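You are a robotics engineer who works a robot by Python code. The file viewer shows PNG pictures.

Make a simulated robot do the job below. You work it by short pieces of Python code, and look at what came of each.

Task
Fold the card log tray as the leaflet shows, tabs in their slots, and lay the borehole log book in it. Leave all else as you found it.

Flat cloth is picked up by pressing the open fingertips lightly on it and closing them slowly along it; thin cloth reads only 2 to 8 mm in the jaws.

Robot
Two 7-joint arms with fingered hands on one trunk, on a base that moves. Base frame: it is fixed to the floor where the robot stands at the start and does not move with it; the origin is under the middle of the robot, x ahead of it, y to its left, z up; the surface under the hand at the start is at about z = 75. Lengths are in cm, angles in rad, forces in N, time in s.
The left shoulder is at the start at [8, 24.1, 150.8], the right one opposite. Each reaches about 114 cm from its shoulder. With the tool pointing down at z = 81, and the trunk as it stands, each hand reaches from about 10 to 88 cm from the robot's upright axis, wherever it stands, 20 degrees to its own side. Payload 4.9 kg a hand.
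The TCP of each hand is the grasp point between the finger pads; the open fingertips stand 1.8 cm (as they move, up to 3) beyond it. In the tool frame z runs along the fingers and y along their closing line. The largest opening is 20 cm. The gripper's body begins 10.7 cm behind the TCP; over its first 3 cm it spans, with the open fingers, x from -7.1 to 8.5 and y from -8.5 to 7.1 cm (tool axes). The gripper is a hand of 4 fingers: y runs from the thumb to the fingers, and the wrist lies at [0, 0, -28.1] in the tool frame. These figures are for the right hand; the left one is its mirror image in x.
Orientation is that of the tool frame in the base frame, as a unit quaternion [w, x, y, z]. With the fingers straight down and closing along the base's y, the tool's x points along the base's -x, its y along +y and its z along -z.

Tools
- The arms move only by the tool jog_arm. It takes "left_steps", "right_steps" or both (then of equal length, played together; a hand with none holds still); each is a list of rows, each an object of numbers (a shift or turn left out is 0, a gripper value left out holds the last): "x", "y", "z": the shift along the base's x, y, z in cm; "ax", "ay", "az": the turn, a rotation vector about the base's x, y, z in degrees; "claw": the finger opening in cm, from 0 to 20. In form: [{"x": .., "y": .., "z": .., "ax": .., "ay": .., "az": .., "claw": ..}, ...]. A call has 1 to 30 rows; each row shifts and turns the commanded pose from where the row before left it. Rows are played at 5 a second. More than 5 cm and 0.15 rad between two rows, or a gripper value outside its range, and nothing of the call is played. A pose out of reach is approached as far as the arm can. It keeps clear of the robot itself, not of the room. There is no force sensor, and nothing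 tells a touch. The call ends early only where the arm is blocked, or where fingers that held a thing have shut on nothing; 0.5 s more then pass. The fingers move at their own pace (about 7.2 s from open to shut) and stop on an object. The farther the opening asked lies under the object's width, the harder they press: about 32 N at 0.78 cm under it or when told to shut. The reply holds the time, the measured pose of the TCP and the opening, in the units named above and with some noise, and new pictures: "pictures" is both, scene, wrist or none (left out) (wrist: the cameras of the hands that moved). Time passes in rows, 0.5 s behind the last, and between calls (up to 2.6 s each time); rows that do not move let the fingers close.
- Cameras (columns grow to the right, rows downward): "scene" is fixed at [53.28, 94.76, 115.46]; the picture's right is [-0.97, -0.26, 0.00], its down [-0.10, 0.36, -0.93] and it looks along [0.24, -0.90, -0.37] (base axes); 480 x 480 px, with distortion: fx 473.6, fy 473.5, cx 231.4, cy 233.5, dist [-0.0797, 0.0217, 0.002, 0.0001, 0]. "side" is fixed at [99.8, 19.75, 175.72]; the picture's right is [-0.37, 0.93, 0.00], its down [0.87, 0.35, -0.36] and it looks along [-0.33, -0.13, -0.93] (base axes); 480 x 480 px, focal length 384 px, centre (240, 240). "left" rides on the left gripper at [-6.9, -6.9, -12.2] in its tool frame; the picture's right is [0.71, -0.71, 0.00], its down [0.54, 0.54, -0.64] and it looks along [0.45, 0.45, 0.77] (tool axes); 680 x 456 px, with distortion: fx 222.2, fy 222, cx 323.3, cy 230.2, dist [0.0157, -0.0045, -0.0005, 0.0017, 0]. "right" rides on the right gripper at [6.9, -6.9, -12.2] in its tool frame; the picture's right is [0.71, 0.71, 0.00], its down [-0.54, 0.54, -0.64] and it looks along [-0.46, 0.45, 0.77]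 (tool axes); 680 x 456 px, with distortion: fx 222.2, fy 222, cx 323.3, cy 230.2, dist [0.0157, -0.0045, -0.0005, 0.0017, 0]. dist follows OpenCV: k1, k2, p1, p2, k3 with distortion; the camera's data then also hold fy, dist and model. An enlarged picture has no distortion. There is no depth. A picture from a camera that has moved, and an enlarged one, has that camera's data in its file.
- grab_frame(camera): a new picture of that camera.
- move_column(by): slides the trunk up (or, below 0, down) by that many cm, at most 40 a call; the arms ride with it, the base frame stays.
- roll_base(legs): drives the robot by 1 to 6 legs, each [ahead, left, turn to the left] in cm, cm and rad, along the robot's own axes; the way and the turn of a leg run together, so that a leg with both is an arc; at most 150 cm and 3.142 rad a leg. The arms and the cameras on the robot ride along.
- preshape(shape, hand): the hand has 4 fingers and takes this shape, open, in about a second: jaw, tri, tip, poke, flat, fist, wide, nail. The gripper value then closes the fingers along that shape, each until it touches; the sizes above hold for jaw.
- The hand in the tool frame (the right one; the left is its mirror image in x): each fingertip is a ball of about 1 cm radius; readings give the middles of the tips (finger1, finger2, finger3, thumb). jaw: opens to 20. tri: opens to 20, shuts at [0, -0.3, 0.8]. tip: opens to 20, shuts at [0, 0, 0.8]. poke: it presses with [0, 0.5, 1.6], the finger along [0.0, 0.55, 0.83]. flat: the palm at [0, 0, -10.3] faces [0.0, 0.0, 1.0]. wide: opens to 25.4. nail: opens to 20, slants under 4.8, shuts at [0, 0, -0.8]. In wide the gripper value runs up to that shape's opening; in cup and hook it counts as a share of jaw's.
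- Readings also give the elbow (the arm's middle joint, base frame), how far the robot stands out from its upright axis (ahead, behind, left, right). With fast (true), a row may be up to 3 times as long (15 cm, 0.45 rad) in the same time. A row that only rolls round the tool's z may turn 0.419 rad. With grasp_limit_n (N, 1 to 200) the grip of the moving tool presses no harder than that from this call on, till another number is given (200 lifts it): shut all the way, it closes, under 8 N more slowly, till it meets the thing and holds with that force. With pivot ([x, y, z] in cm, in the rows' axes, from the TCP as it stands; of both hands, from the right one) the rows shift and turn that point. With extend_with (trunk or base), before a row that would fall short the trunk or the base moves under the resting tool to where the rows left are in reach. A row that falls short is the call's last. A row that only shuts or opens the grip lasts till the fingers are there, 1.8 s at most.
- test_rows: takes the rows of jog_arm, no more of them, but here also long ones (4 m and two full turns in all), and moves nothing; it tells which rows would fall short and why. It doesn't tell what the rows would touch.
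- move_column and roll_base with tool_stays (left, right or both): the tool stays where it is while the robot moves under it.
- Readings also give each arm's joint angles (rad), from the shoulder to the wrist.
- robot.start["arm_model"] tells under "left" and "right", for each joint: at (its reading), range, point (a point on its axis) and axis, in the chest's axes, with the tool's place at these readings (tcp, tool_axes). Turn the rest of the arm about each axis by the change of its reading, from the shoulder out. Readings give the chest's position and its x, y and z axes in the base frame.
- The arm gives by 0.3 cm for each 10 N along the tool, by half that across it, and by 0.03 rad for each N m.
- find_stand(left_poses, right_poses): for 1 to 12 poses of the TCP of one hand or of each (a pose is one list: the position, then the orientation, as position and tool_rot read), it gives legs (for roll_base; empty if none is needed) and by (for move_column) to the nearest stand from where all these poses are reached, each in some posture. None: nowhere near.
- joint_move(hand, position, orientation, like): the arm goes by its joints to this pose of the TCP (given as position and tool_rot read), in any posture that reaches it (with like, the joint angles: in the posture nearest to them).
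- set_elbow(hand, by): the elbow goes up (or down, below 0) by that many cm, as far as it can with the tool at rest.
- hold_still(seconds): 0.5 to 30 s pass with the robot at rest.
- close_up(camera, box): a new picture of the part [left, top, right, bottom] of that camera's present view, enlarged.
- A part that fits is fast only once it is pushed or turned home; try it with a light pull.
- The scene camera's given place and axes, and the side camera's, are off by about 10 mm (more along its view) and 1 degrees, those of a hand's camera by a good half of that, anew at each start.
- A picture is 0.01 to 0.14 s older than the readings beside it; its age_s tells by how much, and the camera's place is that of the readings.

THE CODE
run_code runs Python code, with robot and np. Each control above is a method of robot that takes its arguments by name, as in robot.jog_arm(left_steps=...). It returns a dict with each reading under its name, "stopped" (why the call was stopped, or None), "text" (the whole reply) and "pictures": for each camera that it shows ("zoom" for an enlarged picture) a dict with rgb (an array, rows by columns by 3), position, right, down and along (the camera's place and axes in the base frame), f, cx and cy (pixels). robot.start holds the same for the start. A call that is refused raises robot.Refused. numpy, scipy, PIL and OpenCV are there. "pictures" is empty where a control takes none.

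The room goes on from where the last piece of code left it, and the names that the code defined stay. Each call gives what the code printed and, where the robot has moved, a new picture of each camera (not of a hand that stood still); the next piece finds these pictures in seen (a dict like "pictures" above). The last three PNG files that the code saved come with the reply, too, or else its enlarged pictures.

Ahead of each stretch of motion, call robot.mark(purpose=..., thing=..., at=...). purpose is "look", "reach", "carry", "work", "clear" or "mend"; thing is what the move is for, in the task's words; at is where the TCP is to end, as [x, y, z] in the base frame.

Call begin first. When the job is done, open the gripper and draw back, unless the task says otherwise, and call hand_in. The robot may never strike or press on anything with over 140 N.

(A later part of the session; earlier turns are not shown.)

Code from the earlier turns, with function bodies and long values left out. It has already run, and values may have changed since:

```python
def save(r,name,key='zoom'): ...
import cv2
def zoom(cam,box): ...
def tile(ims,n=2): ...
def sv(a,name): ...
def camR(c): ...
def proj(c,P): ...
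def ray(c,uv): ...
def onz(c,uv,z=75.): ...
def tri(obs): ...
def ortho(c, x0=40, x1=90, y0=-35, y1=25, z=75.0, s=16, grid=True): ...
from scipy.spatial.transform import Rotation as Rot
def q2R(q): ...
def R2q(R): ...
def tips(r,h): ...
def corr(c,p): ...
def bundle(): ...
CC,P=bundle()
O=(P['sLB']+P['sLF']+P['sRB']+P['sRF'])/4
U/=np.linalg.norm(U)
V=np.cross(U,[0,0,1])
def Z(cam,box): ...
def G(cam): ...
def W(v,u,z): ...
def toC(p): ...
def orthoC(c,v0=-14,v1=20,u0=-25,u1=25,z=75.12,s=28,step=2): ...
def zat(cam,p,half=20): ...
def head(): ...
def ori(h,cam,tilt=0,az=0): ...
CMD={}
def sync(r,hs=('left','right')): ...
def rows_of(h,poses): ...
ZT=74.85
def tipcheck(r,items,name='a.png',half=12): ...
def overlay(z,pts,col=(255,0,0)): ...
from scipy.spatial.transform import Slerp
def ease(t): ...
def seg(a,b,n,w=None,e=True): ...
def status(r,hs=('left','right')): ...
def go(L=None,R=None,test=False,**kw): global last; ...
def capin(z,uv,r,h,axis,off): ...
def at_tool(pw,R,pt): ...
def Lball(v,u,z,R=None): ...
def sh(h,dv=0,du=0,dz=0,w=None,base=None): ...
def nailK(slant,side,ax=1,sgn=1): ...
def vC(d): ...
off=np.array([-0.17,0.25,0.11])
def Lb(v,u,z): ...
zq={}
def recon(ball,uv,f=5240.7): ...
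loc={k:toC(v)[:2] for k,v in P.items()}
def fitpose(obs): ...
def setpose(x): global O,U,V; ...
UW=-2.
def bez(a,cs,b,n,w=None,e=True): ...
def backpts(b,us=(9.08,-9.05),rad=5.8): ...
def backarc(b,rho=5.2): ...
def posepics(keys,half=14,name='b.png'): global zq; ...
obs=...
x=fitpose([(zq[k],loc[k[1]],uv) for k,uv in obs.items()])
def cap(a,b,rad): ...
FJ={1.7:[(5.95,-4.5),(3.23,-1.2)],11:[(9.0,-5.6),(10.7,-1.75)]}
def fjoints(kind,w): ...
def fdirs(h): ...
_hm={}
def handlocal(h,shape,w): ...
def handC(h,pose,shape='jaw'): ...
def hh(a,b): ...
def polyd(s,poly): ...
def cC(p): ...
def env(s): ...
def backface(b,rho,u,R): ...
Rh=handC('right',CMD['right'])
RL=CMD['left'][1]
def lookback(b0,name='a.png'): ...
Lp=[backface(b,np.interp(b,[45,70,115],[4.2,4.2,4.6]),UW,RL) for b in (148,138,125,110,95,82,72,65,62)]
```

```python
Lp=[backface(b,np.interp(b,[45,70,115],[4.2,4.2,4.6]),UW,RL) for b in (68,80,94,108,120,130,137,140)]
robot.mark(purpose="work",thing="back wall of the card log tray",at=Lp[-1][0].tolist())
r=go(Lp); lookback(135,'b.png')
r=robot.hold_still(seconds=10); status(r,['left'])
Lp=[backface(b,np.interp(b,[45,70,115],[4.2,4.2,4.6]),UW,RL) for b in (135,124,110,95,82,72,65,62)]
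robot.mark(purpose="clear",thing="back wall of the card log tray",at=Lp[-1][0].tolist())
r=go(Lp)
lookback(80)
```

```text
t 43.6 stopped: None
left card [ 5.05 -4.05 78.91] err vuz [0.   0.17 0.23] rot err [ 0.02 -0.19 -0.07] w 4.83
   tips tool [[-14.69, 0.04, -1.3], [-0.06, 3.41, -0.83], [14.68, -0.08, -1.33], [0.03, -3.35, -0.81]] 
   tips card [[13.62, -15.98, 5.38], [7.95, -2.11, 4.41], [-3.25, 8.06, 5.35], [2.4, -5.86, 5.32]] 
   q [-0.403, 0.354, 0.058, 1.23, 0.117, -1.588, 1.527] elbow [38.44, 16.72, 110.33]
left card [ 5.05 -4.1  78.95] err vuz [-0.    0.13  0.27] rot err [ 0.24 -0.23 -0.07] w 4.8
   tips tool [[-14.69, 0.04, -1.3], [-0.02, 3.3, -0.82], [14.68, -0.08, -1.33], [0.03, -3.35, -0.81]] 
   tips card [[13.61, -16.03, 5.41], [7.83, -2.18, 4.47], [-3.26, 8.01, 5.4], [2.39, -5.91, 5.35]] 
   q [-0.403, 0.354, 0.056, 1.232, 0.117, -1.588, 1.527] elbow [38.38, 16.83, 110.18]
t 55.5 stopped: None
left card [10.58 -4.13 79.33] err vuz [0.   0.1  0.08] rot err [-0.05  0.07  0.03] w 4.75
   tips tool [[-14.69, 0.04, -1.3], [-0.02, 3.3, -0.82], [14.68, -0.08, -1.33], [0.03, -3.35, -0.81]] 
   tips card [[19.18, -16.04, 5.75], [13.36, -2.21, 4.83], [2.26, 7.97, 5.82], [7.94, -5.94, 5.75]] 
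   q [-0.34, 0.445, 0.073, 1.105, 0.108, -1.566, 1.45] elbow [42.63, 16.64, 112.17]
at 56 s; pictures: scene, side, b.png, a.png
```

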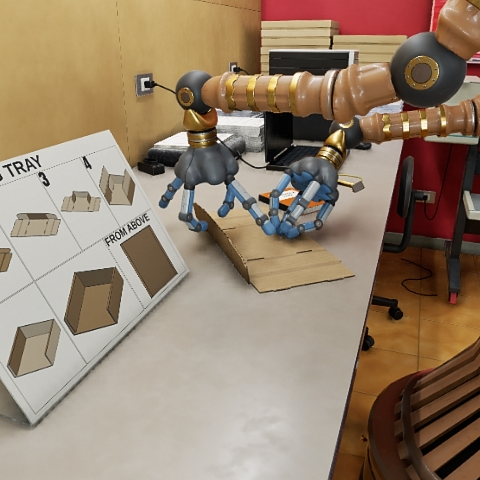

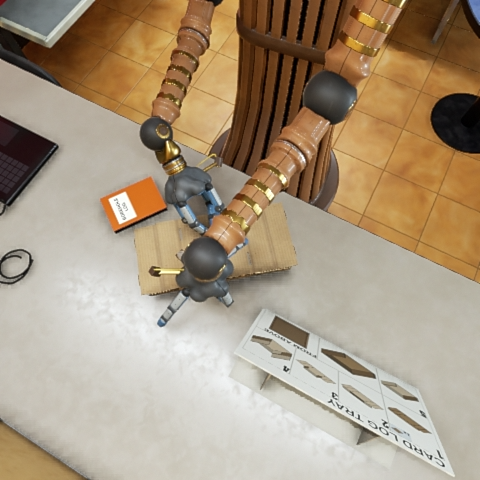

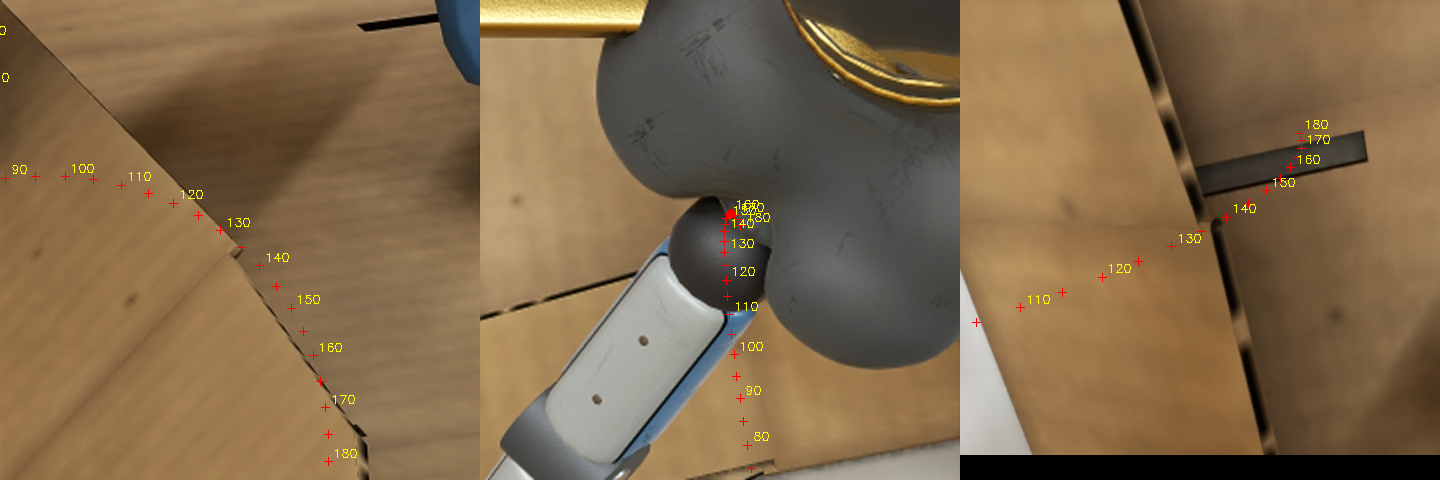

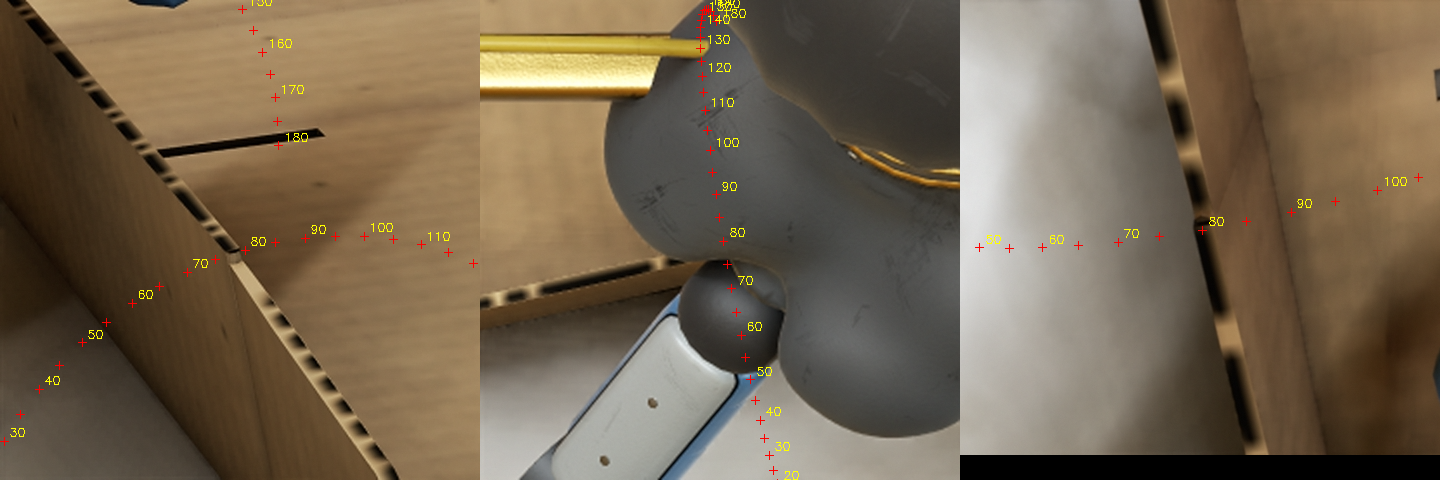

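```python
def earframe(sg,bb,eps):
    b=np.radians(bb);e=np.radians(eps)
    E0=np.array([10.15,sg*9.05,0.16]); ew=np.array([np.cos(b),0,np.sin(b)]); nw=np.array([-np.sin(b),0,np.cos(b)]); uu=np.array([0,sg,0.])
    return E0,uu*np.cos(e)+nw*np.sin(e),ew,-uu*np.sin(e)+nw*np.cos(e)
def earpoly(sg,bb,eps):
    E0,d,ew,n=earframe(sg,bb,eps)
    return [E0+d*s+ew*h for s,h in((0,.3),(9.3,.3),(9.65,.7),(9.65,4.03),(7.2,5.1),(0,5.55))]
def backpoly(bb):
    b=np.radians(bb);t=np.array([5.8*np.cos(b),0,5.8*np.sin(b)]);a=np.array([10.15,9.05,.16]);c=np.array([10.15,-9.05,.16]); return [a,c,c+t,a+t]
def sidechain(b,a1,a2):
    p=[np.array([9.4,0.16])]
    for L,a in((5.8,b),(0.75,b+a1),(5.48,b+a1+a2)): p.append(p[-1]+L*np.array([np.cos(np.radians(a)),np.sin(np.radians(a))]))
    return p
def sidepolys(sg,b,a1,a2):
    p=sidechain(b,a1,a2); f=lambda v,q:np.array([v,sg*q[0],q[1]])
    return [[f(-v0,p[i]),f(v0,p[i]),f(v1,p[i+1]),f(-v1,p[i+1])] for i,(v0,v1) in enumerate(((10.3,10.3),(9.9,9.9),(9.9,9.58)))]
def Wc(p): return W(p[0],p[1],ZT+p[2])
def draw(z,polys,col=(255,0,0)):
    im=z['rgb'].copy()
    for poly in polys:
        uv=proj(z,[Wc(p) for p in poly])
        if np.abs(uv).max()<20000: cv2.polylines(im,[np.round(uv).astype(np.int32)],True,col,1)
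    return im
SP=np.array([14.68,-0.08,-1.33])
offL=np.array([-0.13,0.15,0.15])
def Lpt(c,yaw,roll=27):
    R_=ori('left',-135+yaw,roll,90+yaw); return (at_tool(Wc(np.array(c)-offL),R_,SP),R_,4.7)
BB=79
def earpush(sg,eps,yaw,gap=0.,s=6.3,h=3.0):
    E0,d,ew,n=earframe(sg,BB,eps); c=E0+d*s+ew*h-n*2.5
    for _ in range(4):
        H=handC('left',Lpt(c+offL,yaw),'nail'); c=c+n*(polyd(H[H[:,4]==2],earpoly(sg,BB,eps)).min()-gap)
    return Lpt(c,yaw)
def tipof(p): return cC(p[0]+p[1]@SP)+offL
def resample(keys,dl=2.0,da=0.11,n=None):
    from scipy.interpolate import PchipInterpolator
    d=[max(np.linalg.norm(b[0]-a[0])/dl,Rot.from_matrix(b[1]@a[1].T).magnitude()/da,1e-3) for a,b in zip(keys,keys[1:])]
    t=np.r_[0,np.cumsum(d)]; f=PchipInterpolator(t,[k[0] for k in keys]); s=Slerp(t,Rot.from_matrix([k[1] for k in keys]))
    n=n or int(np.ceil(t[-1]*1.1)); x=np.arange(1,n+1)/n; tt=np.clip((0.5*x+0.5*ease(x))*t[-1],0,t[-1])
    return [(f(a),s(a).as_matrix(),float(np.interp(a,t,[k[2] for k in keys]))) for a in tt]
e0=earpush(1,0,-3,gap=0.9); c0=tipof(e0); print(c0)
keys=[tuple(CMD['left']),Lpt((3.2,8.8,9.0),31,4),Lpt((8,13,8.8),12,17),Lpt(c0+[-0.2,0,4.6],0,26),e0]
A=resample(keys)
B=[earpush(1,e,np.interp(e,[0,130],[-3,30])) for e in (0,10,24,39,54,69,84,99,113,126,136,143,146,146,146,146)]
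for p in A:
    H=handC('left',p,'nail'); print(tipof(p),hh(H,Rh),env(H),[round(float(polyd(H,q).min()),1) for q in(backpoly(BB),earpoly(1,BB,0),earpoly(-1,BB,0))])
for p in B:
    H=handC('left',p,'nail'); print(tipof(p),hh(H,Rh),env(H),[round(float(polyd(H,q).min()),1) for q in(backpoly(BB),earpoly(-1,BB,0))])
print(len(A+B)); go(A+B,test=True)
```

```text
[13.25 15.35  2.61]
[2.4  8.14 6.85] (7.14, 3, 1) {'leaf': 6.7, 'book': 19.5, 'table': 5.03} [1.1, 7.1, 3.4]
[2.76 8.4  8.02] (7.32, 3, 1) {'leaf': 6.9, 'book': 19.9, 'table': 6.67} [1.6, 7.4, 3.8]
[3.21 8.8  9.  ] (7.42, 3, 1) {'leaf': 7.2, 'book': 20.3, 'table': 7.82} [2.8, 7.3, 4.5]
[4.36 9.87 9.23] (7.36, 3, 1) {'leaf': 7.1, 'book': 20.9, 'table': 8.05} [3.8, 6.4, 5.7]
[ 5.56 11.17  9.27] (7.37, 3, 1) {'leaf': 6.9, 'book': 21.7, 'table': 8.08} [4.7, 5.4, 7.1]
[ 7.02 12.43  9.04] (7.74, 3, 1) {'leaf': 6.6, 'book': 22.5, 'table': 7.86} [4.9, 4.1, 8.5]
[ 8.99 13.54  8.53] (8.72, 3, 1) {'leaf': 5.8, 'book': 23.8, 'table': 7.34} [4.3, 2.4, 9.6]
[11.46 14.94  7.89] (10.55, 3, 1) {'leaf': 4.3, 'book': 25.7, 'table': 6.71} [4.9, 1.4, 11.0]
[13.09 15.35  7.19] (11.5, 3, 1) {'leaf': 3.7, 'book': 26.7, 'table': 6.0} [5.4, 1.7, 11.7]
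[13.27 15.35  6.07] (11.14, 3, 1) {'leaf': 3.4, 'book': 26.3, 'table': 4.89} [4.8, 1.3, 11.3]
[13.3  15.37  4.25] (10.53, 3, 1) {'leaf': 3.0, 'book': 25.6, 'table': 3.06} [3.1, 1.2, 10.6]
[13.25 15.35  2.61] (9.83, 3, 1) {'leaf': 2.8, 'book': 25.0, 'table': 1.43} [1.9, 1.0, 9.2]
[12.36 15.35  2.79] (9.15, 3, 1) {'leaf': 3.6, 'book': 24.3, 'table': 1.6} [2.6, 9.3]
[11.35 15.56  2.98] (8.82, 3, 1) {'leaf': 3.9, 'book': 24.0, 'table': 1.8} [3.1, 9.5]
[ 9.87 15.56  3.27] (8.24, 3, 1) {'leaf': 4.6, 'book': 23.4, 'table': 2.08} [3.1, 9.8]
[ 8.3  15.16  3.58] (7.48, 3, 1) {'leaf': 5.5, 'book': 22.6, 'table': 2.39} [2.8, 10.1]
[ 6.84 14.33  3.86] (6.5, 3, 1) {'leaf': 6.3, 'book': 21.7, 'table': 2.67} [2.8, 10.1]
[ 5.63 13.12  4.09] (5.64, 3, 1) {'leaf': 7.1, 'book': 20.9, 'table': 2.91} [2.9, 9.3]
[ 4.77 11.6   4.26] (5.14, 3, 1) {'leaf': 7.6, 'book': 20.1, 'table': 3.08} [3.1, 8.3]
[4.33 9.88 4.35] (5.27, 3, 1) {'leaf': 7.8, 'book': 19.7, 'table': 3.16} [3.2, 7.0]
[4.36 8.2  4.34] (5.98, 3, 1) {'leaf': 7.8, 'book': 19.8, 'table': 3.16} [3.5, 5.7]
[4.76 6.69 4.26] (7.18, 3, 1) {'leaf': 7.5, 'book': 20.3, 'table': 3.08} [3.8, 4.5]
[5.31 5.62 4.16] (7.98, 2, 0) {'leaf': 7.4, 'book': 20.6, 'table': 2.97} [3.3, 3.9]
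[5.8  4.94 4.06] (8.17, 2, 1) {'leaf': 7.5, 'book': 20.8, 'table': 2.87} [3.0, 3.4]
[6.04 4.66 4.01] (8.24, 2, 1) {'leaf': 7.5, 'book': 20.9, 'table': 2.83} [2.9, 3.2]
[6.04 4.66 4.01] (8.24, 2, 1) {'leaf': 7.5, 'book': 20.9, 'table': 2.83} [2.9, 3.2]
[6.04 4.66 4.01] (8.24, 2, 1) {'leaf': 7.5, 'book': 20.9, 'table': 2.83} [2.9, 3.2]
[6.04 4.66 4.01] (8.24, 2, 1) {'leaf': 7.5, 'book': 20.9, 'table': 2.83} [2.9, 3.2]
28
every row is in reach
left
at 56 s; pictures: scene, side
```

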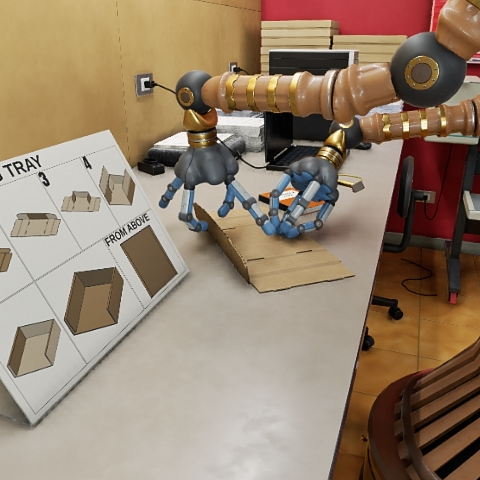

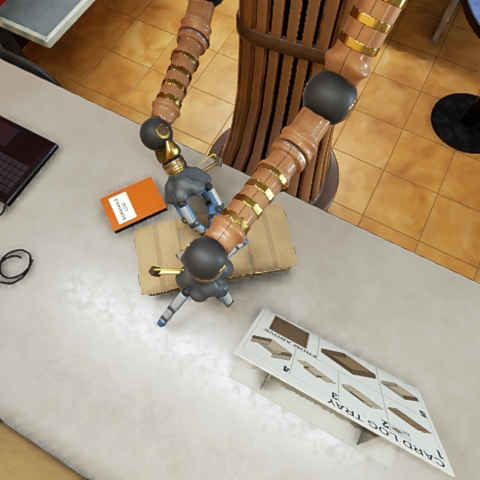

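```python
B=[earpush(1,e,np.interp(e,[0,130],[-3,5])) for e in (0,10,24,39,54,69,84,99,113,126,136,143,146,146,146,146)]
print(min(hh(handC('left',p,'nail'),Rh) for p in B), min(polyd(handC('left',p,'nail'),backpoly(BB)).min() for p in B))
if min(hh(handC('left',p,'nail'),Rh) for p in B)[0]>1.5:
    robot.mark(purpose="reach",thing="left ear of the card log tray",at=A[-1][0].tolist())
    r=go(A)
    robot.mark(purpose="work",thing="left ear of the card log tray",at=B[-1][0].tolist())
    r=go(B)
    polys=[earpoly(1,BB,146),backpoly(BB)]
    sv(tile([draw(zat('scene',Wc((7,5,3)),45),polys),draw(zat('side',Wc((7,5,3)),45),polys)]),'a.png')
```

```text
(1.87, 3, 1) 2.3104892976531834
t 58.4 stopped: None
left card [12.58  1.77 82.89] err vuz [-0.17  0.24  0.1 ] rot err [-0.02  0.42  0.07] w 4.75
   tips tool [[-14.69, 0.04, -1.3], [-0.02, 3.3, -0.82], [14.68, -0.08, -1.33], [0.03, -3.35, -0.81]] 
   tips card [[12.03, -10.74, 15.83], [15.9, 1.95, 8.76], [13.16, 15.46, 2.61], [9.26, 2.33, 8.77]] 
   q [-0.166, 0.164, 0.08, 1.522, 0.375, -1.422, 0.599] elbow [31.97, 22.65, 107.14]
t 62.0 stopped: None
left card [ 7.38 -8.92 84.27] err vuz [-0.19  0.28  0.1 ] rot err [-0.11  0.16  0.13] w 4.77
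   tips tool [[-14.69, 0.04, -1.3], [-0.02, 3.3, -0.82], [14.44, -0.06, -1.31], [0.06, -3.32, -0.83]] 
   tips card [[8.56, -21.36, 17.25], [10.64, -8.27, 10.15], [6.1, 4.48, 4.03], [4.04, -8.78, 10.14]] 
   q [-0.309, 0.218, -0.026, 1.484, 0.265, -1.307, 0.976] elbow [33.59, 19.86, 107.97]
at 62 s; pictures: scene, left, side, a.png
```

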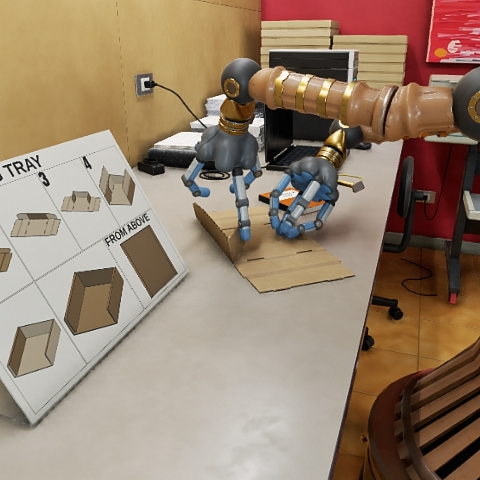

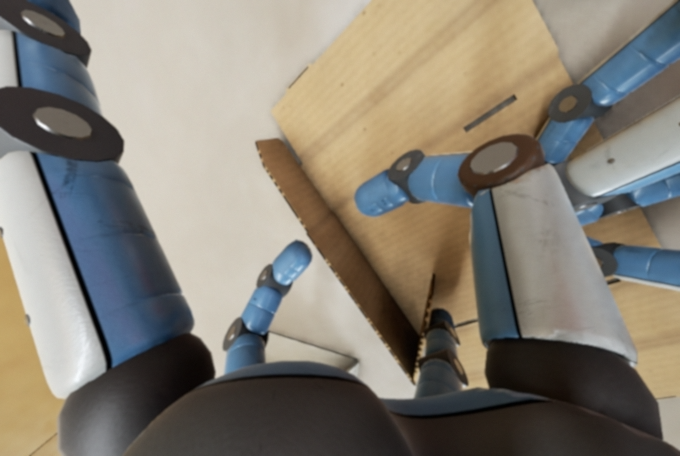

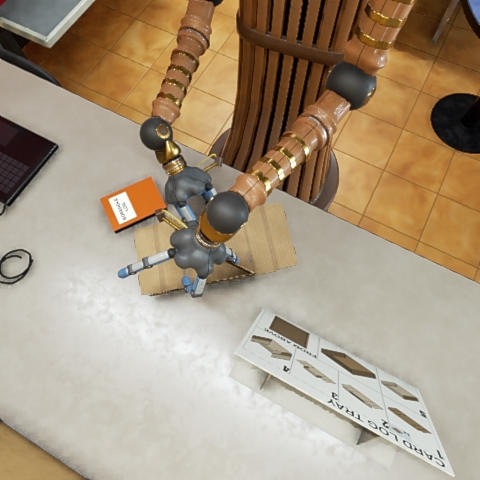

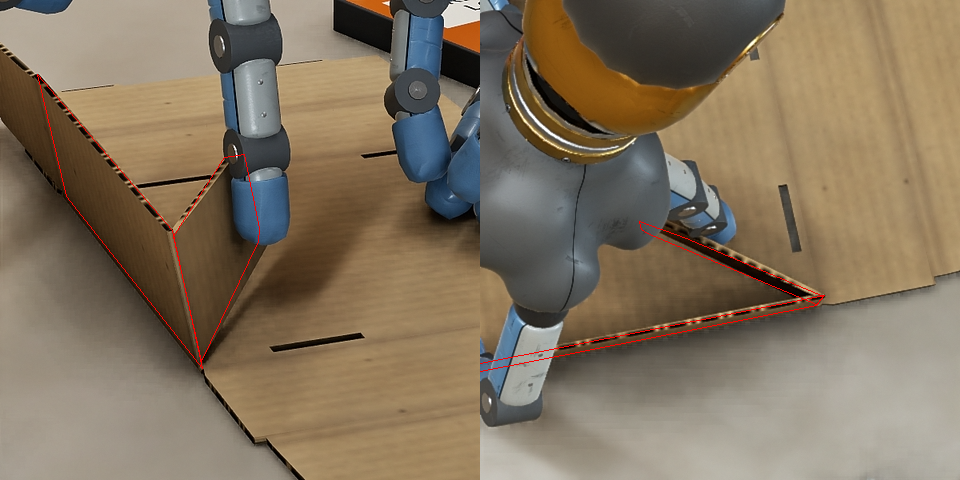

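```python
offL=np.array([-0.17,0.2,0.12])
e0=earpush(-1,0,5,gap=0.9); c0=tipof(e0); print(c0)
keys=[tuple(CMD['left']),Lpt((4.8,6.2,5.6),5),Lpt((4.6,6.5,8.6),5),Lpt((8,-3,9.6),5),Lpt(c0+[-0.4,0.6,5.2],5),e0]
A=resample(keys,dl=2.8)
B=[earpush(-1,e,5) for e in (0,10,24,39,54,69,84,99,113,126,136,143,146,146,146,146)]
for p in A:
    H=handC('left',p,'nail'); print(tipof(p),hh(H,Rh),env(H),[round(float(polyd(H,q).min()),1) for q in(backpoly(BB),earpoly(-1,BB,0))])
for p in B[:-3]:
    H=handC('left',p,'nail'); print(tipof(p),hh(H,Rh),env(H),[round(float(polyd(H,q).min()),1) for q in(backpoly(BB),)])
print(len(A+B)); t=go(A+B[:-3],test=True)
```

```text
[ 13.14 -15.35   2.63]
[5.2  5.72 4.77] (3.91, 3, 1) {'leaf': 13.4, 'book': 16.7, 'table': 3.61} [4.0, 4.5]
[4.72 6.32 6.32] (4.52, 3, 1) {'leaf': 13.5, 'book': 17.4, 'table': 5.17} [5.1, 6.2]
[4.6  6.5  8.59] (5.39, 3, 4) {'leaf': 13.9, 'book': 18.8, 'table': 7.44} [5.8, 8.3]
[4.96 5.46 9.06] (6.11, 3, 4) {'leaf': 14.2, 'book': 19.2, 'table': 7.9} [5.6, 8.4]
[5.96 2.63 9.39] (7.77, 3, 4) {'leaf': 15.3, 'book': 19.5, 'table': 8.23} [4.9, 8.5]
[ 7.25 -0.98  9.57] (9.29, 2, 1) {'leaf': 15.9, 'book': 19.8, 'table': 8.41} [4.0, 8.4]
[ 8.42 -4.11  9.59] (10.07, 2, 1) {'leaf': 16.6, 'book': 20.0, 'table': 8.43} [3.3, 5.5]
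[ 9.73 -7.48  9.41] (11.77, 2, 1) {'leaf': 18.0, 'book': 20.1, 'table': 8.26} [2.5, 3.0]
[ 11.04 -10.79   9.05] (13.99, 2, 1) {'leaf': 19.4, 'book': 20.2, 'table': 7.9} [2.5, 2.3]
[ 12.08 -13.34   8.54] (16.05, 2, 1) {'leaf': 20.8, 'book': 20.6, 'table': 7.39} [3.9, 2.1]
[ 12.69 -14.67   7.93] (17.27, 2, 1) {'leaf': 21.6, 'book': 20.7, 'table': 6.78} [4.9, 2.0]
[ 12.95 -15.07   6.62] (17.82, 2, 1) {'leaf': 21.8, 'book': 20.1, 'table': 5.47} [5.2, 1.3]
[ 13.1  -15.29   4.47] (18.43, 2, 1) {'leaf': 21.0, 'book': 18.8, 'table': 3.32} [5.5, 1.1]
[ 13.14 -15.35   2.63] (18.8, 2, 1) {'leaf': 20.5, 'book': 17.8, 'table': 1.48} [5.7, 1.1]
[ 12.24 -15.35   2.81] (18.06, 2, 1) {'leaf': 21.2, 'book': 17.1, 'table': 1.65} [5.5]
[ 11.01 -15.5    3.05] (17.16, 2, 1) {'leaf': 22.2, 'book': 16.3, 'table': 1.89} [5.5]
[  9.3  -15.3    3.38] (15.7, 2, 1) {'leaf': 23.5, 'book': 15.2, 'table': 2.23} [5.2]
[  7.77 -14.72   3.68] (14.17, 2, 1) {'leaf': 24.4, 'book': 14.3, 'table': 2.52} [5.0]
[  6.47 -13.81   3.93] (12.58, 2, 1) {'leaf': 24.6, 'book': 13.3, 'table': 2.78} [5.0]
[  5.4  -12.52   4.14] (10.9, 2, 1) {'leaf': 24.3, 'book': 12.6, 'table': 2.98} [5.0]
[  4.7  -10.91   4.28] (9.28, 2, 1) {'leaf': 23.6, 'book': 12.4, 'table': 3.12} [5.1]
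[ 4.4  -9.43  4.33] (8.12, 2, 1) {'leaf': 22.8, 'book': 12.5, 'table': 3.18} [5.0]
[ 4.46 -7.95  4.32] (7.37, 2, 1) {'leaf': 21.7, 'book': 12.8, 'table': 3.17} [5.0]
[ 4.85 -6.57  4.25] (7.14, 2, 1) {'leaf': 20.4, 'book': 13.4, 'table': 3.09} [4.6]
[ 5.38 -5.55  4.14] (7.34, 2, 1) {'leaf': 19.3, 'book': 13.9, 'table': 2.99} [4.0]
[ 5.87 -4.89  4.05] (7.67, 2, 1) {'leaf': 18.5, 'book': 14.4, 'table': 2.89} [3.5]
[ 6.11 -4.62  4.  ] (7.86, 2, 1) {'leaf': 18.1, 'book': 14.6, 'table': 2.85} [3.3]
30
left hand would fall short: row 14 (row 14: the arm is stretched; short by 0.7 cm and 0.0 rad; another posture of the arm reaches the last pose; with extend_with the robot looks for a place from which the rows are in reach)
left
at 62 s; pictures: scene, side
```

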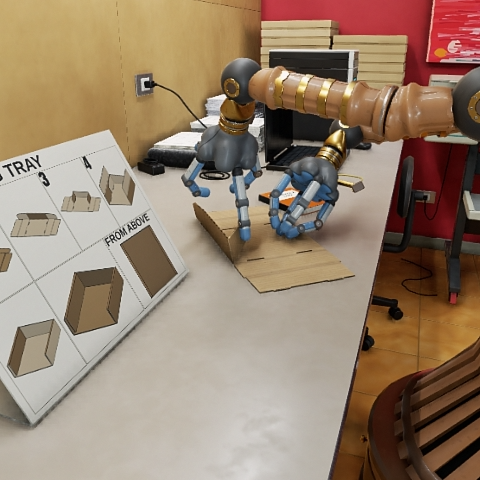

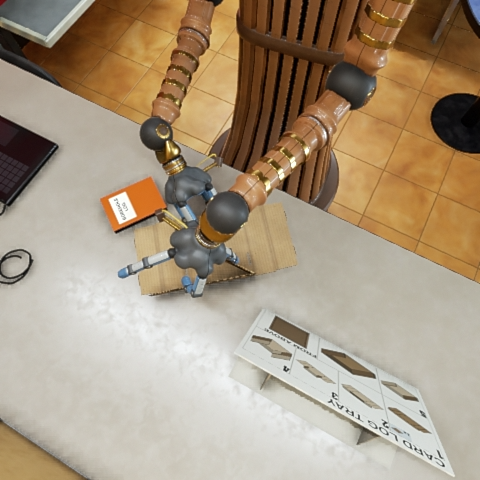

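```python
def earpush(sg,eps,yaw,gap=0.,s=6.3,h=3.0,roll=39):
    E0,d,ew,n=earframe(sg,BB,eps); c=E0+d*s+ew*h-n*2.5
    for _ in range(4):
        H=handC('left',Lpt(c+offL,yaw,roll),'nail'); c=c+n*(polyd(H[H[:,4]==2],earpoly(sg,BB,eps)).min()-gap)
    return Lpt(c,yaw,roll)
e0=earpush(-1,0,5,gap=0.9); c0=tipof(e0)
keys=[tuple(CMD['left']),Lpt((4.8,6.2,5.6),5),Lpt((4.6,6.5,8.6),5,28),Lpt((8,-3,9.6),5,33),Lpt(c0+[-0.4,0.6,5.2],5,39),e0]
A=resample(keys,dl=2.8)
B=[earpush(-1,e,5) for e in (0,10,24,39,54,69,84,99,113,126,136,143,146,146,146,146)]
m=min(hh(handC('left',p,'nail'),Rh) for p in A+B); m2=min(polyd(handC('left',p,'nail'),q).min() for p in A for q in(backpoly(BB),earpoly(-1,BB,0))); print(m,m2,len(A))
t=go((A+B)[:27],test=True)
if t.startswith('every') and m[0]>1.5 and m2>0.7:
    robot.mark(purpose="reach",thing="right ear of the card log tray",at=A[-1][0].tolist())
    r=go(A)
    polys=[earpoly(1,BB,75),backpoly(BB)]
    sv(tile([draw(zat('scene',Wc((7,9,3)),45),polys),draw(zat('side',Wc((7,9,3)),45),polys)]),'b.png')
    if not r['stopped']:
        robot.mark(purpose="work",thing="right ear of the card log tray",at=B[-1][0].tolist())
        r=go(B)
        polys=[earpoly(1,BB,75),earpoly(-1,BB,146),backpoly(BB)]
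        sv(tile([draw(zat('scene',Wc((7,0,3)),55),polys),draw(zat('side',Wc((7,0,3)),55),polys)]),'a.png')
```

```text
(3.92, 3, 1) 1.075450181430866 13
every row is in reach
left 
t 65.1 stopped: None
left card [ 14.1  -27.75  85.56] err vuz [-0.41 -0.    0.  ] rot err [-0.04  0.25  0.07] w 4.77
   tips tool [[-14.69, 0.04, -1.3], [-0.02, 3.3, -0.82], [14.34, 0.0, -1.08], [0.06, -3.32, -0.83]] 
   tips card [[15.12, -38.32, 20.94], [17.35, -26.96, 11.35], [13.02, -15.95, 2.55], [10.75, -27.47, 11.33]] 
   q [-0.379, 0.628, -0.014, 0.812, 0.433, -0.876, 0.867] elbow [47.84, 13.31, 117.21]
t 68.8 stopped: None
left card [  7.38 -16.86  86.87] err vuz [-0.07  0.13 -0.06] rot err [0.04 0.26 0.25] w 4.77
   tips tool [[-14.69, 0.04, -1.3], [-0.02, 3.3, -0.82], [15.44, -0.06, -2.14], [0.06, -3.32, -0.83]] 
   tips card [[8.43, -27.44, 22.24], [10.62, -16.06, 12.66], [6.07, -3.55, 4.01], [4.03, -16.6, 12.64]] 
   q [-0.368, 0.267, -0.002, 1.405, 0.375, -1.098, 0.958] elbow [35.48, 18.49, 108.71]
at 69 s; pictures: scene, left, side, b.png, a.png
```

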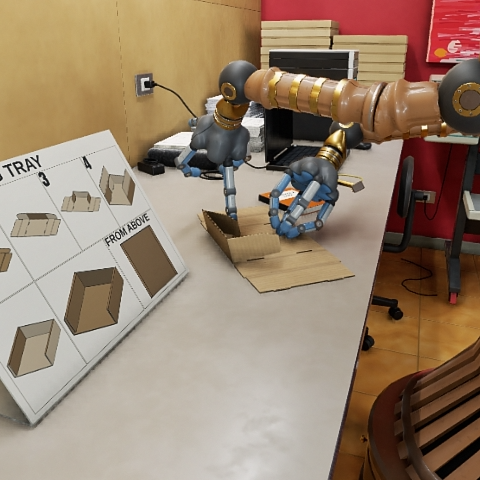

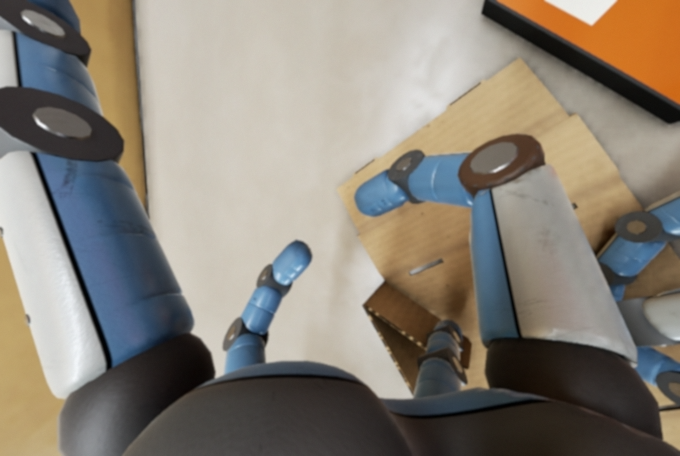

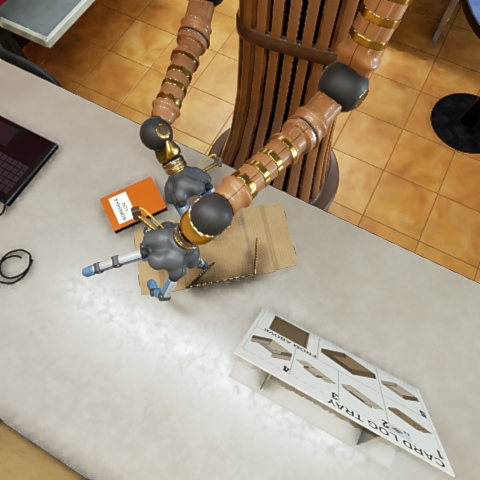

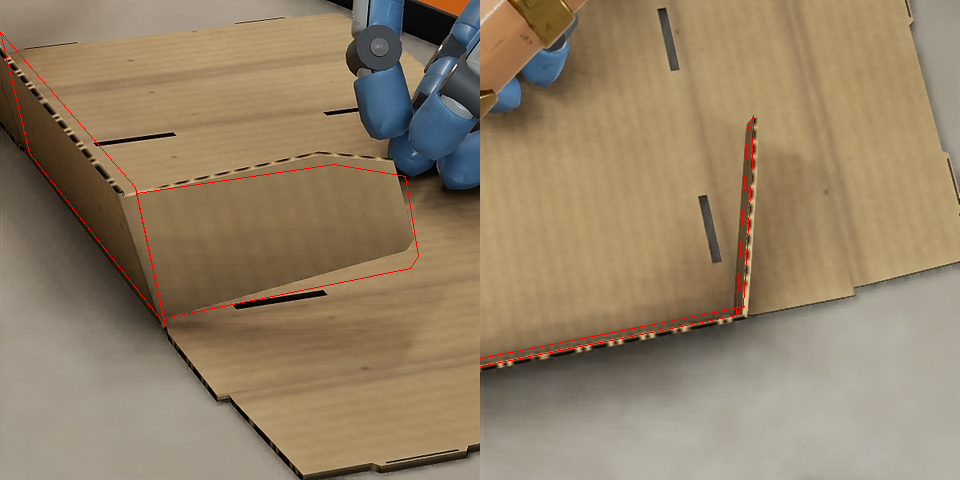

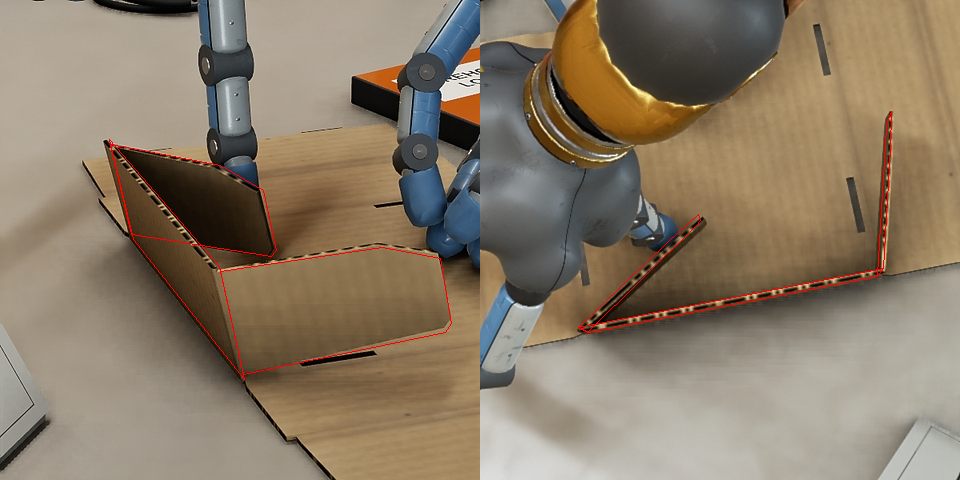

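```python
def twolink(r):
    b=np.array([5.6,-11]);t=np.array([r,0.8]);d=np.linalg.norm(t-b);e=(t-b)/d;n=np.array([e[1],-e[0]])
    a=(6.5**2-6.8**2+d*d)/(2*d);k=b+a*e+np.sqrt(max(6.5**2-a*a,0))*n
    return [tuple(k),tuple(k+(t-k)*4.25/6.8)]
print(twolink(1.7))
for r_ in (1,1.7,2.5,3.5,4.5,5.5,6.5,7.5,8.5,9.5): FJ[r_]=twolink(r_)
_hm.clear()
def sph2(k):
    # k=(u,z of upper/inner tip pair, tilt, opening) -> circles in the u-z plane
    u,z,t,w=k; t=np.radians(t); ax=np.array([-np.sin(t),-np.cos(t)]); out=np.array([np.cos(t),-np.sin(t)])
    J=np.array(fjoints('jaw',w),float); c=np.array([u,z])+out*J[3,0]*.7071-ax*0.8; S_=[]
    for sg in(-1,1):
        Q=[c+sg*out*j[0]*.7071+ax*j[1] for j in J]
        for i,(n,rad) in enumerate(((7,1.25),(9,1.05),(7,1.0))):
            for f in np.linspace(0,1,n): S_.append(np.r_[Q[i]+(Q[i+1]-Q[i])*f,rad])
        a=(J[3]-J[2])/np.linalg.norm(J[3]-J[2]); K=J[3]+0.81*a+0.87*np.array([a[1],-a[0]])
        for l in(.7,-.7): S_.append(np.r_[Q[3]+0.75*(c+sg*out*(K[0]+l)*.7071+ax*K[1]-Q[3]),0.33])
    return np.array(S_),c
def sim(path,q0,mu,sub=250,kc=25.):
    q=np.radians(np.array(q0,float)); p=q/0.75; k=0.2*57.3; Y=np.radians(43); L=np.array([5.8,.75,5.48]); log=[]
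    S0,_=sph2(path[0]); st=np.zeros((len(S0),3))
    for kk in path:
        S1,_=sph2(kk); dS=(S1-S0)[:,:2]/sub; dq=np.zeros(3); fm=0
        for it in range(sub):
            C=S0[:,:2]+dS*(it+1); th=np.cumsum(q); E=np.stack([np.cos(th),np.sin(th)],1); Hs=np.array([9.4,.16])+np.r_[[[0,0]],np.cumsum(E*L[:,None],0)[:2]]
            D=C[:,None]-Hs[None]; tt=np.clip((D*E).sum(2),0,L); X=Hs+tt[...,None]*E; N=X-C[:,None]; d=np.linalg.norm(N,axis=2); pen=S0[:,2:3]+.15-d
            tau=-k*(q-p)-k/3*q; act=pen>0; st[~act]=0; Hm=np.eye(3)*k*4/3; ft=np.zeros(2)
            for i,j in zip(*np.nonzero(act)):
                n=N[i,j]/d[i,j]; tg=np.array([-n[1],n[0]]); r_=X[i,j]-.15*n-Hs; Jm=np.stack([-r_[:,1],r_[:,0]]); Jm[:,j+1:]=0
                st[i,j]=np.clip(st[i,j]+(dS[i]-Jm@dq)@tg,-mu*pen[i,j],mu*pen[i,j]); F=kc*(pen[i,j]*n+st[i,j]*tg); tau+=Jm.T@F; Hm+=kc*Jm.T@Jm; ft+=F
            if q[0]<0: tau[0]+=-3000*q[0]; Hm[0,0]+=3000
            if q[0]>np.radians(91): tau[0]+=-100*(q[0]-np.radians(91)); Hm[0,0]+=100
            dq=np.clip(np.linalg.solve(Hm+np.eye(3)*300,tau),-.004,.004); q=q+dq; p=np.clip(p,q-Y,q+Y); fm=np.linalg.norm(ft)
        log.append((np.degrees(q),fm,S1)); S0=S1
    return log
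def show(log,name,every=1,n=8):
    ims=[]
    for q,f,S_ in log[::every]:
        im=np.full((180,200,3),255,np.uint8); T=lambda p:(int((p[0]+1)*6.6),int(170-p[1]*6.6))
        for s in S_: cv2.circle(im,T(s),int(s[2]*6.6),(90,140,220),-1)
        cv2.polylines(im,[np.array([T(p) for p in [(0,.16)]+sidechain(*q)])],False,(150,70,0),2)
        cv2.putText(im,'%d %d %d F%.1f'%(*q,f),(2,12),0,0.45,(200,0,0)); ims.append(im)
    sv(tile(ims,n),name)
def lin(keys):
    out=[np.array(keys[0][1],float)]
    for n,k in keys[1:]:
        a=out[-1]; out+=[a+(np.array(k)-a)*(i+1)/n for i in range(n)]
    return out
keysA=[(0,(23,2.6,24,2)),(1,(21.8,2.7,24,2)),(2,(20.3,5.2,34,2)),(2,(17.5,6.8,44,2)),(3,(13,8.3,50,3.5)),(3,(9,9.4,50,5)),(3,(6.3,9.3,48,6.5)),
       (2,(4.8,7.6,32,7.2)),(2,(4.0,5.6,14,7.4)),(2,(4.1,3.7,3,7.2)),(3,(5.2,2.3,0,5.7)),(4,(6.7,1.9,0,3.5)),(2,(7.5,1.9,0,2.4))]
path=lin(keysA); print(len(path))
import time; t0=time.time()
show(sim(path,(0,3,27),1.2),'a.png'); show(sim(path,(0,3,27),0.3),'b.png'); print(time.time()-t0)
```

```text
[(np.float64(5.948616767786817), np.float64(-4.509355475053508)), (np.float64(3.2932312879200563), np.float64(-1.1910083031450656))]
30
1.7764041423797607
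at 69 s; pictures: a.png, b.png
```

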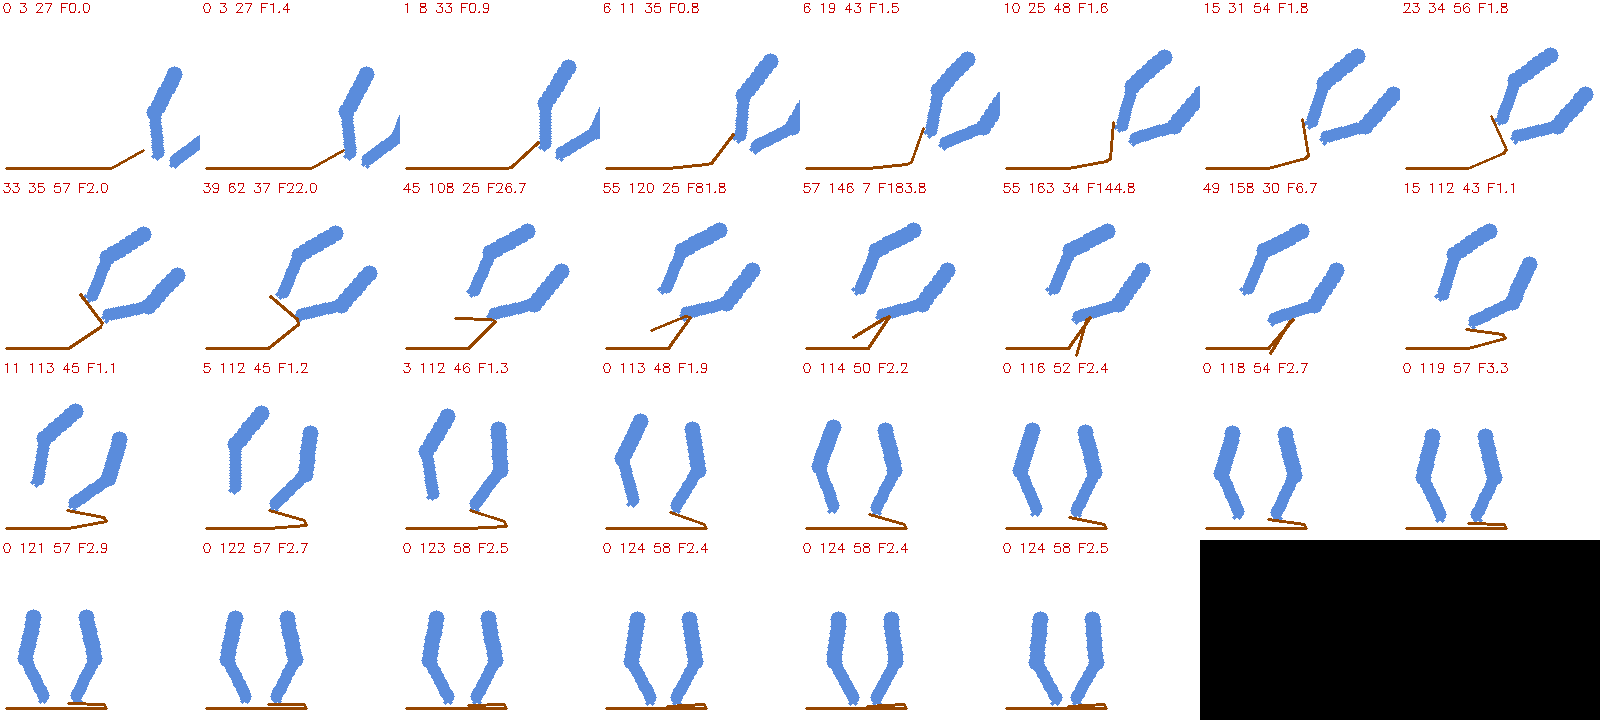

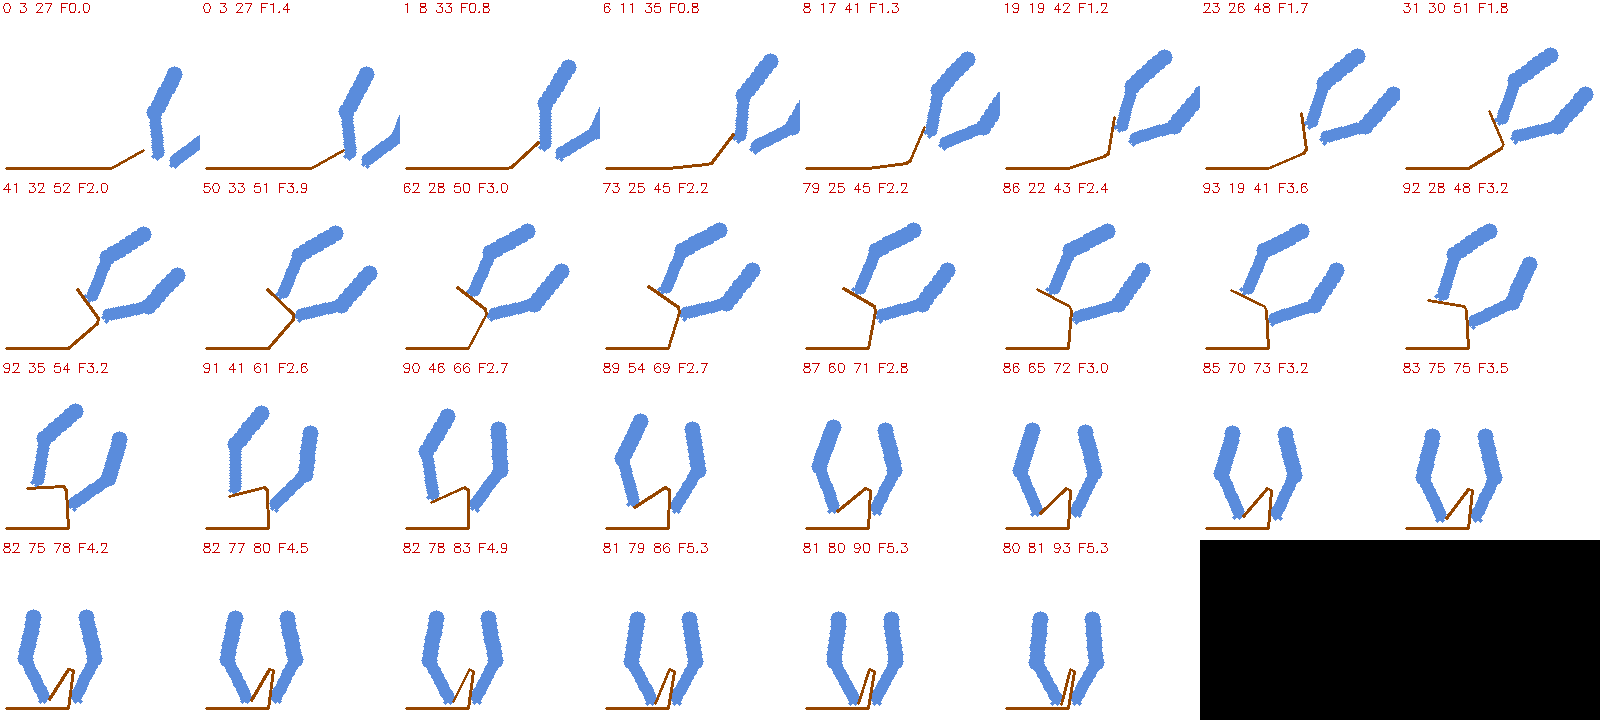

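```python
def lo(u,z,t,w):
    s=1.4142*(w/2+1); return (u-s*np.cos(np.radians(t)),z+s*np.sin(np.radians(t)),t,w)
def linlo(keys): return [np.array(lo(*k)) for k in lin(keys)]
keysA=[(0,(25.6,1.55,24,2)),(1,(24.5,1.55,26,2.3)),(3,(23,1.55,45,3.9)),(3,(20.6,1.55,58,5.5)),(3,(17,1.6,62,6.5)),(2,(14.6,2.1,62,6.5)),(2,(13.1,3.5,60,6.5)),(2,(11.6,4.3,55,6.5)),(1,(10.9,4.4,50,6.5))]
keysB=[(2,(10.7,4.4,35,6.9)),(2,(10.65,4.3,19,7.0)),(2,(10.65,4.1,3,6.8)),(2,(10.65,3.9,-4,5.9)),(3,(10.62,3.3,-5,4.4)),(3,(10.6,2.9,-2,3.0)),(2,(10.6,2.7,0,2.3))]
path=linlo(keysA+keysB); print(len(path))
show(sim(path,(0,3,27),1.2),'a.png'); show(sim(path,(0,3,27),0.3),'b.png')
for q0 in((0,2,20),(0,5,40)):
    for mu in(0.15,0.6,1.5):
        lg=sim(path,q0,mu); print(q0,mu,lg[12][0],lg[17][0],lg[-1][0],round(max(l[1] for l in lg),1))
```

```text
34
(0, 2, 20) 0.15 [59.03 42.53 49.42] [85.74 28.59 43.59] [83.64 84.02 90.04] 5.7
(0, 2, 20) 0.6 [48.42 45.83 56.08] [91.47 24.77 37.45] [83.29 74.24 99.42] 15.6
(0, 2, 20) 1.5 [36.77 49.9  59.58] [84.37 28.41 45.89] [83.6  89.25 84.75] 22.7
(0, 5, 40) 0.15 [32.2  40.19 72.98] [85.25 20.4  54.25] [83.65 79.27 94.81] 4.4
(0, 5, 40) 0.6 [41.85 38.99 68.87] [85.02 19.97 55.04] [ 83.17  67.96 105.37] 6.2
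(0, 5, 40) 1.5 [39.03 39.52 69.93] [85.1  20.24 54.62] [ 83.1   71.08 102.36] 13.1
at 69 s; pictures: a.png, b.png
```

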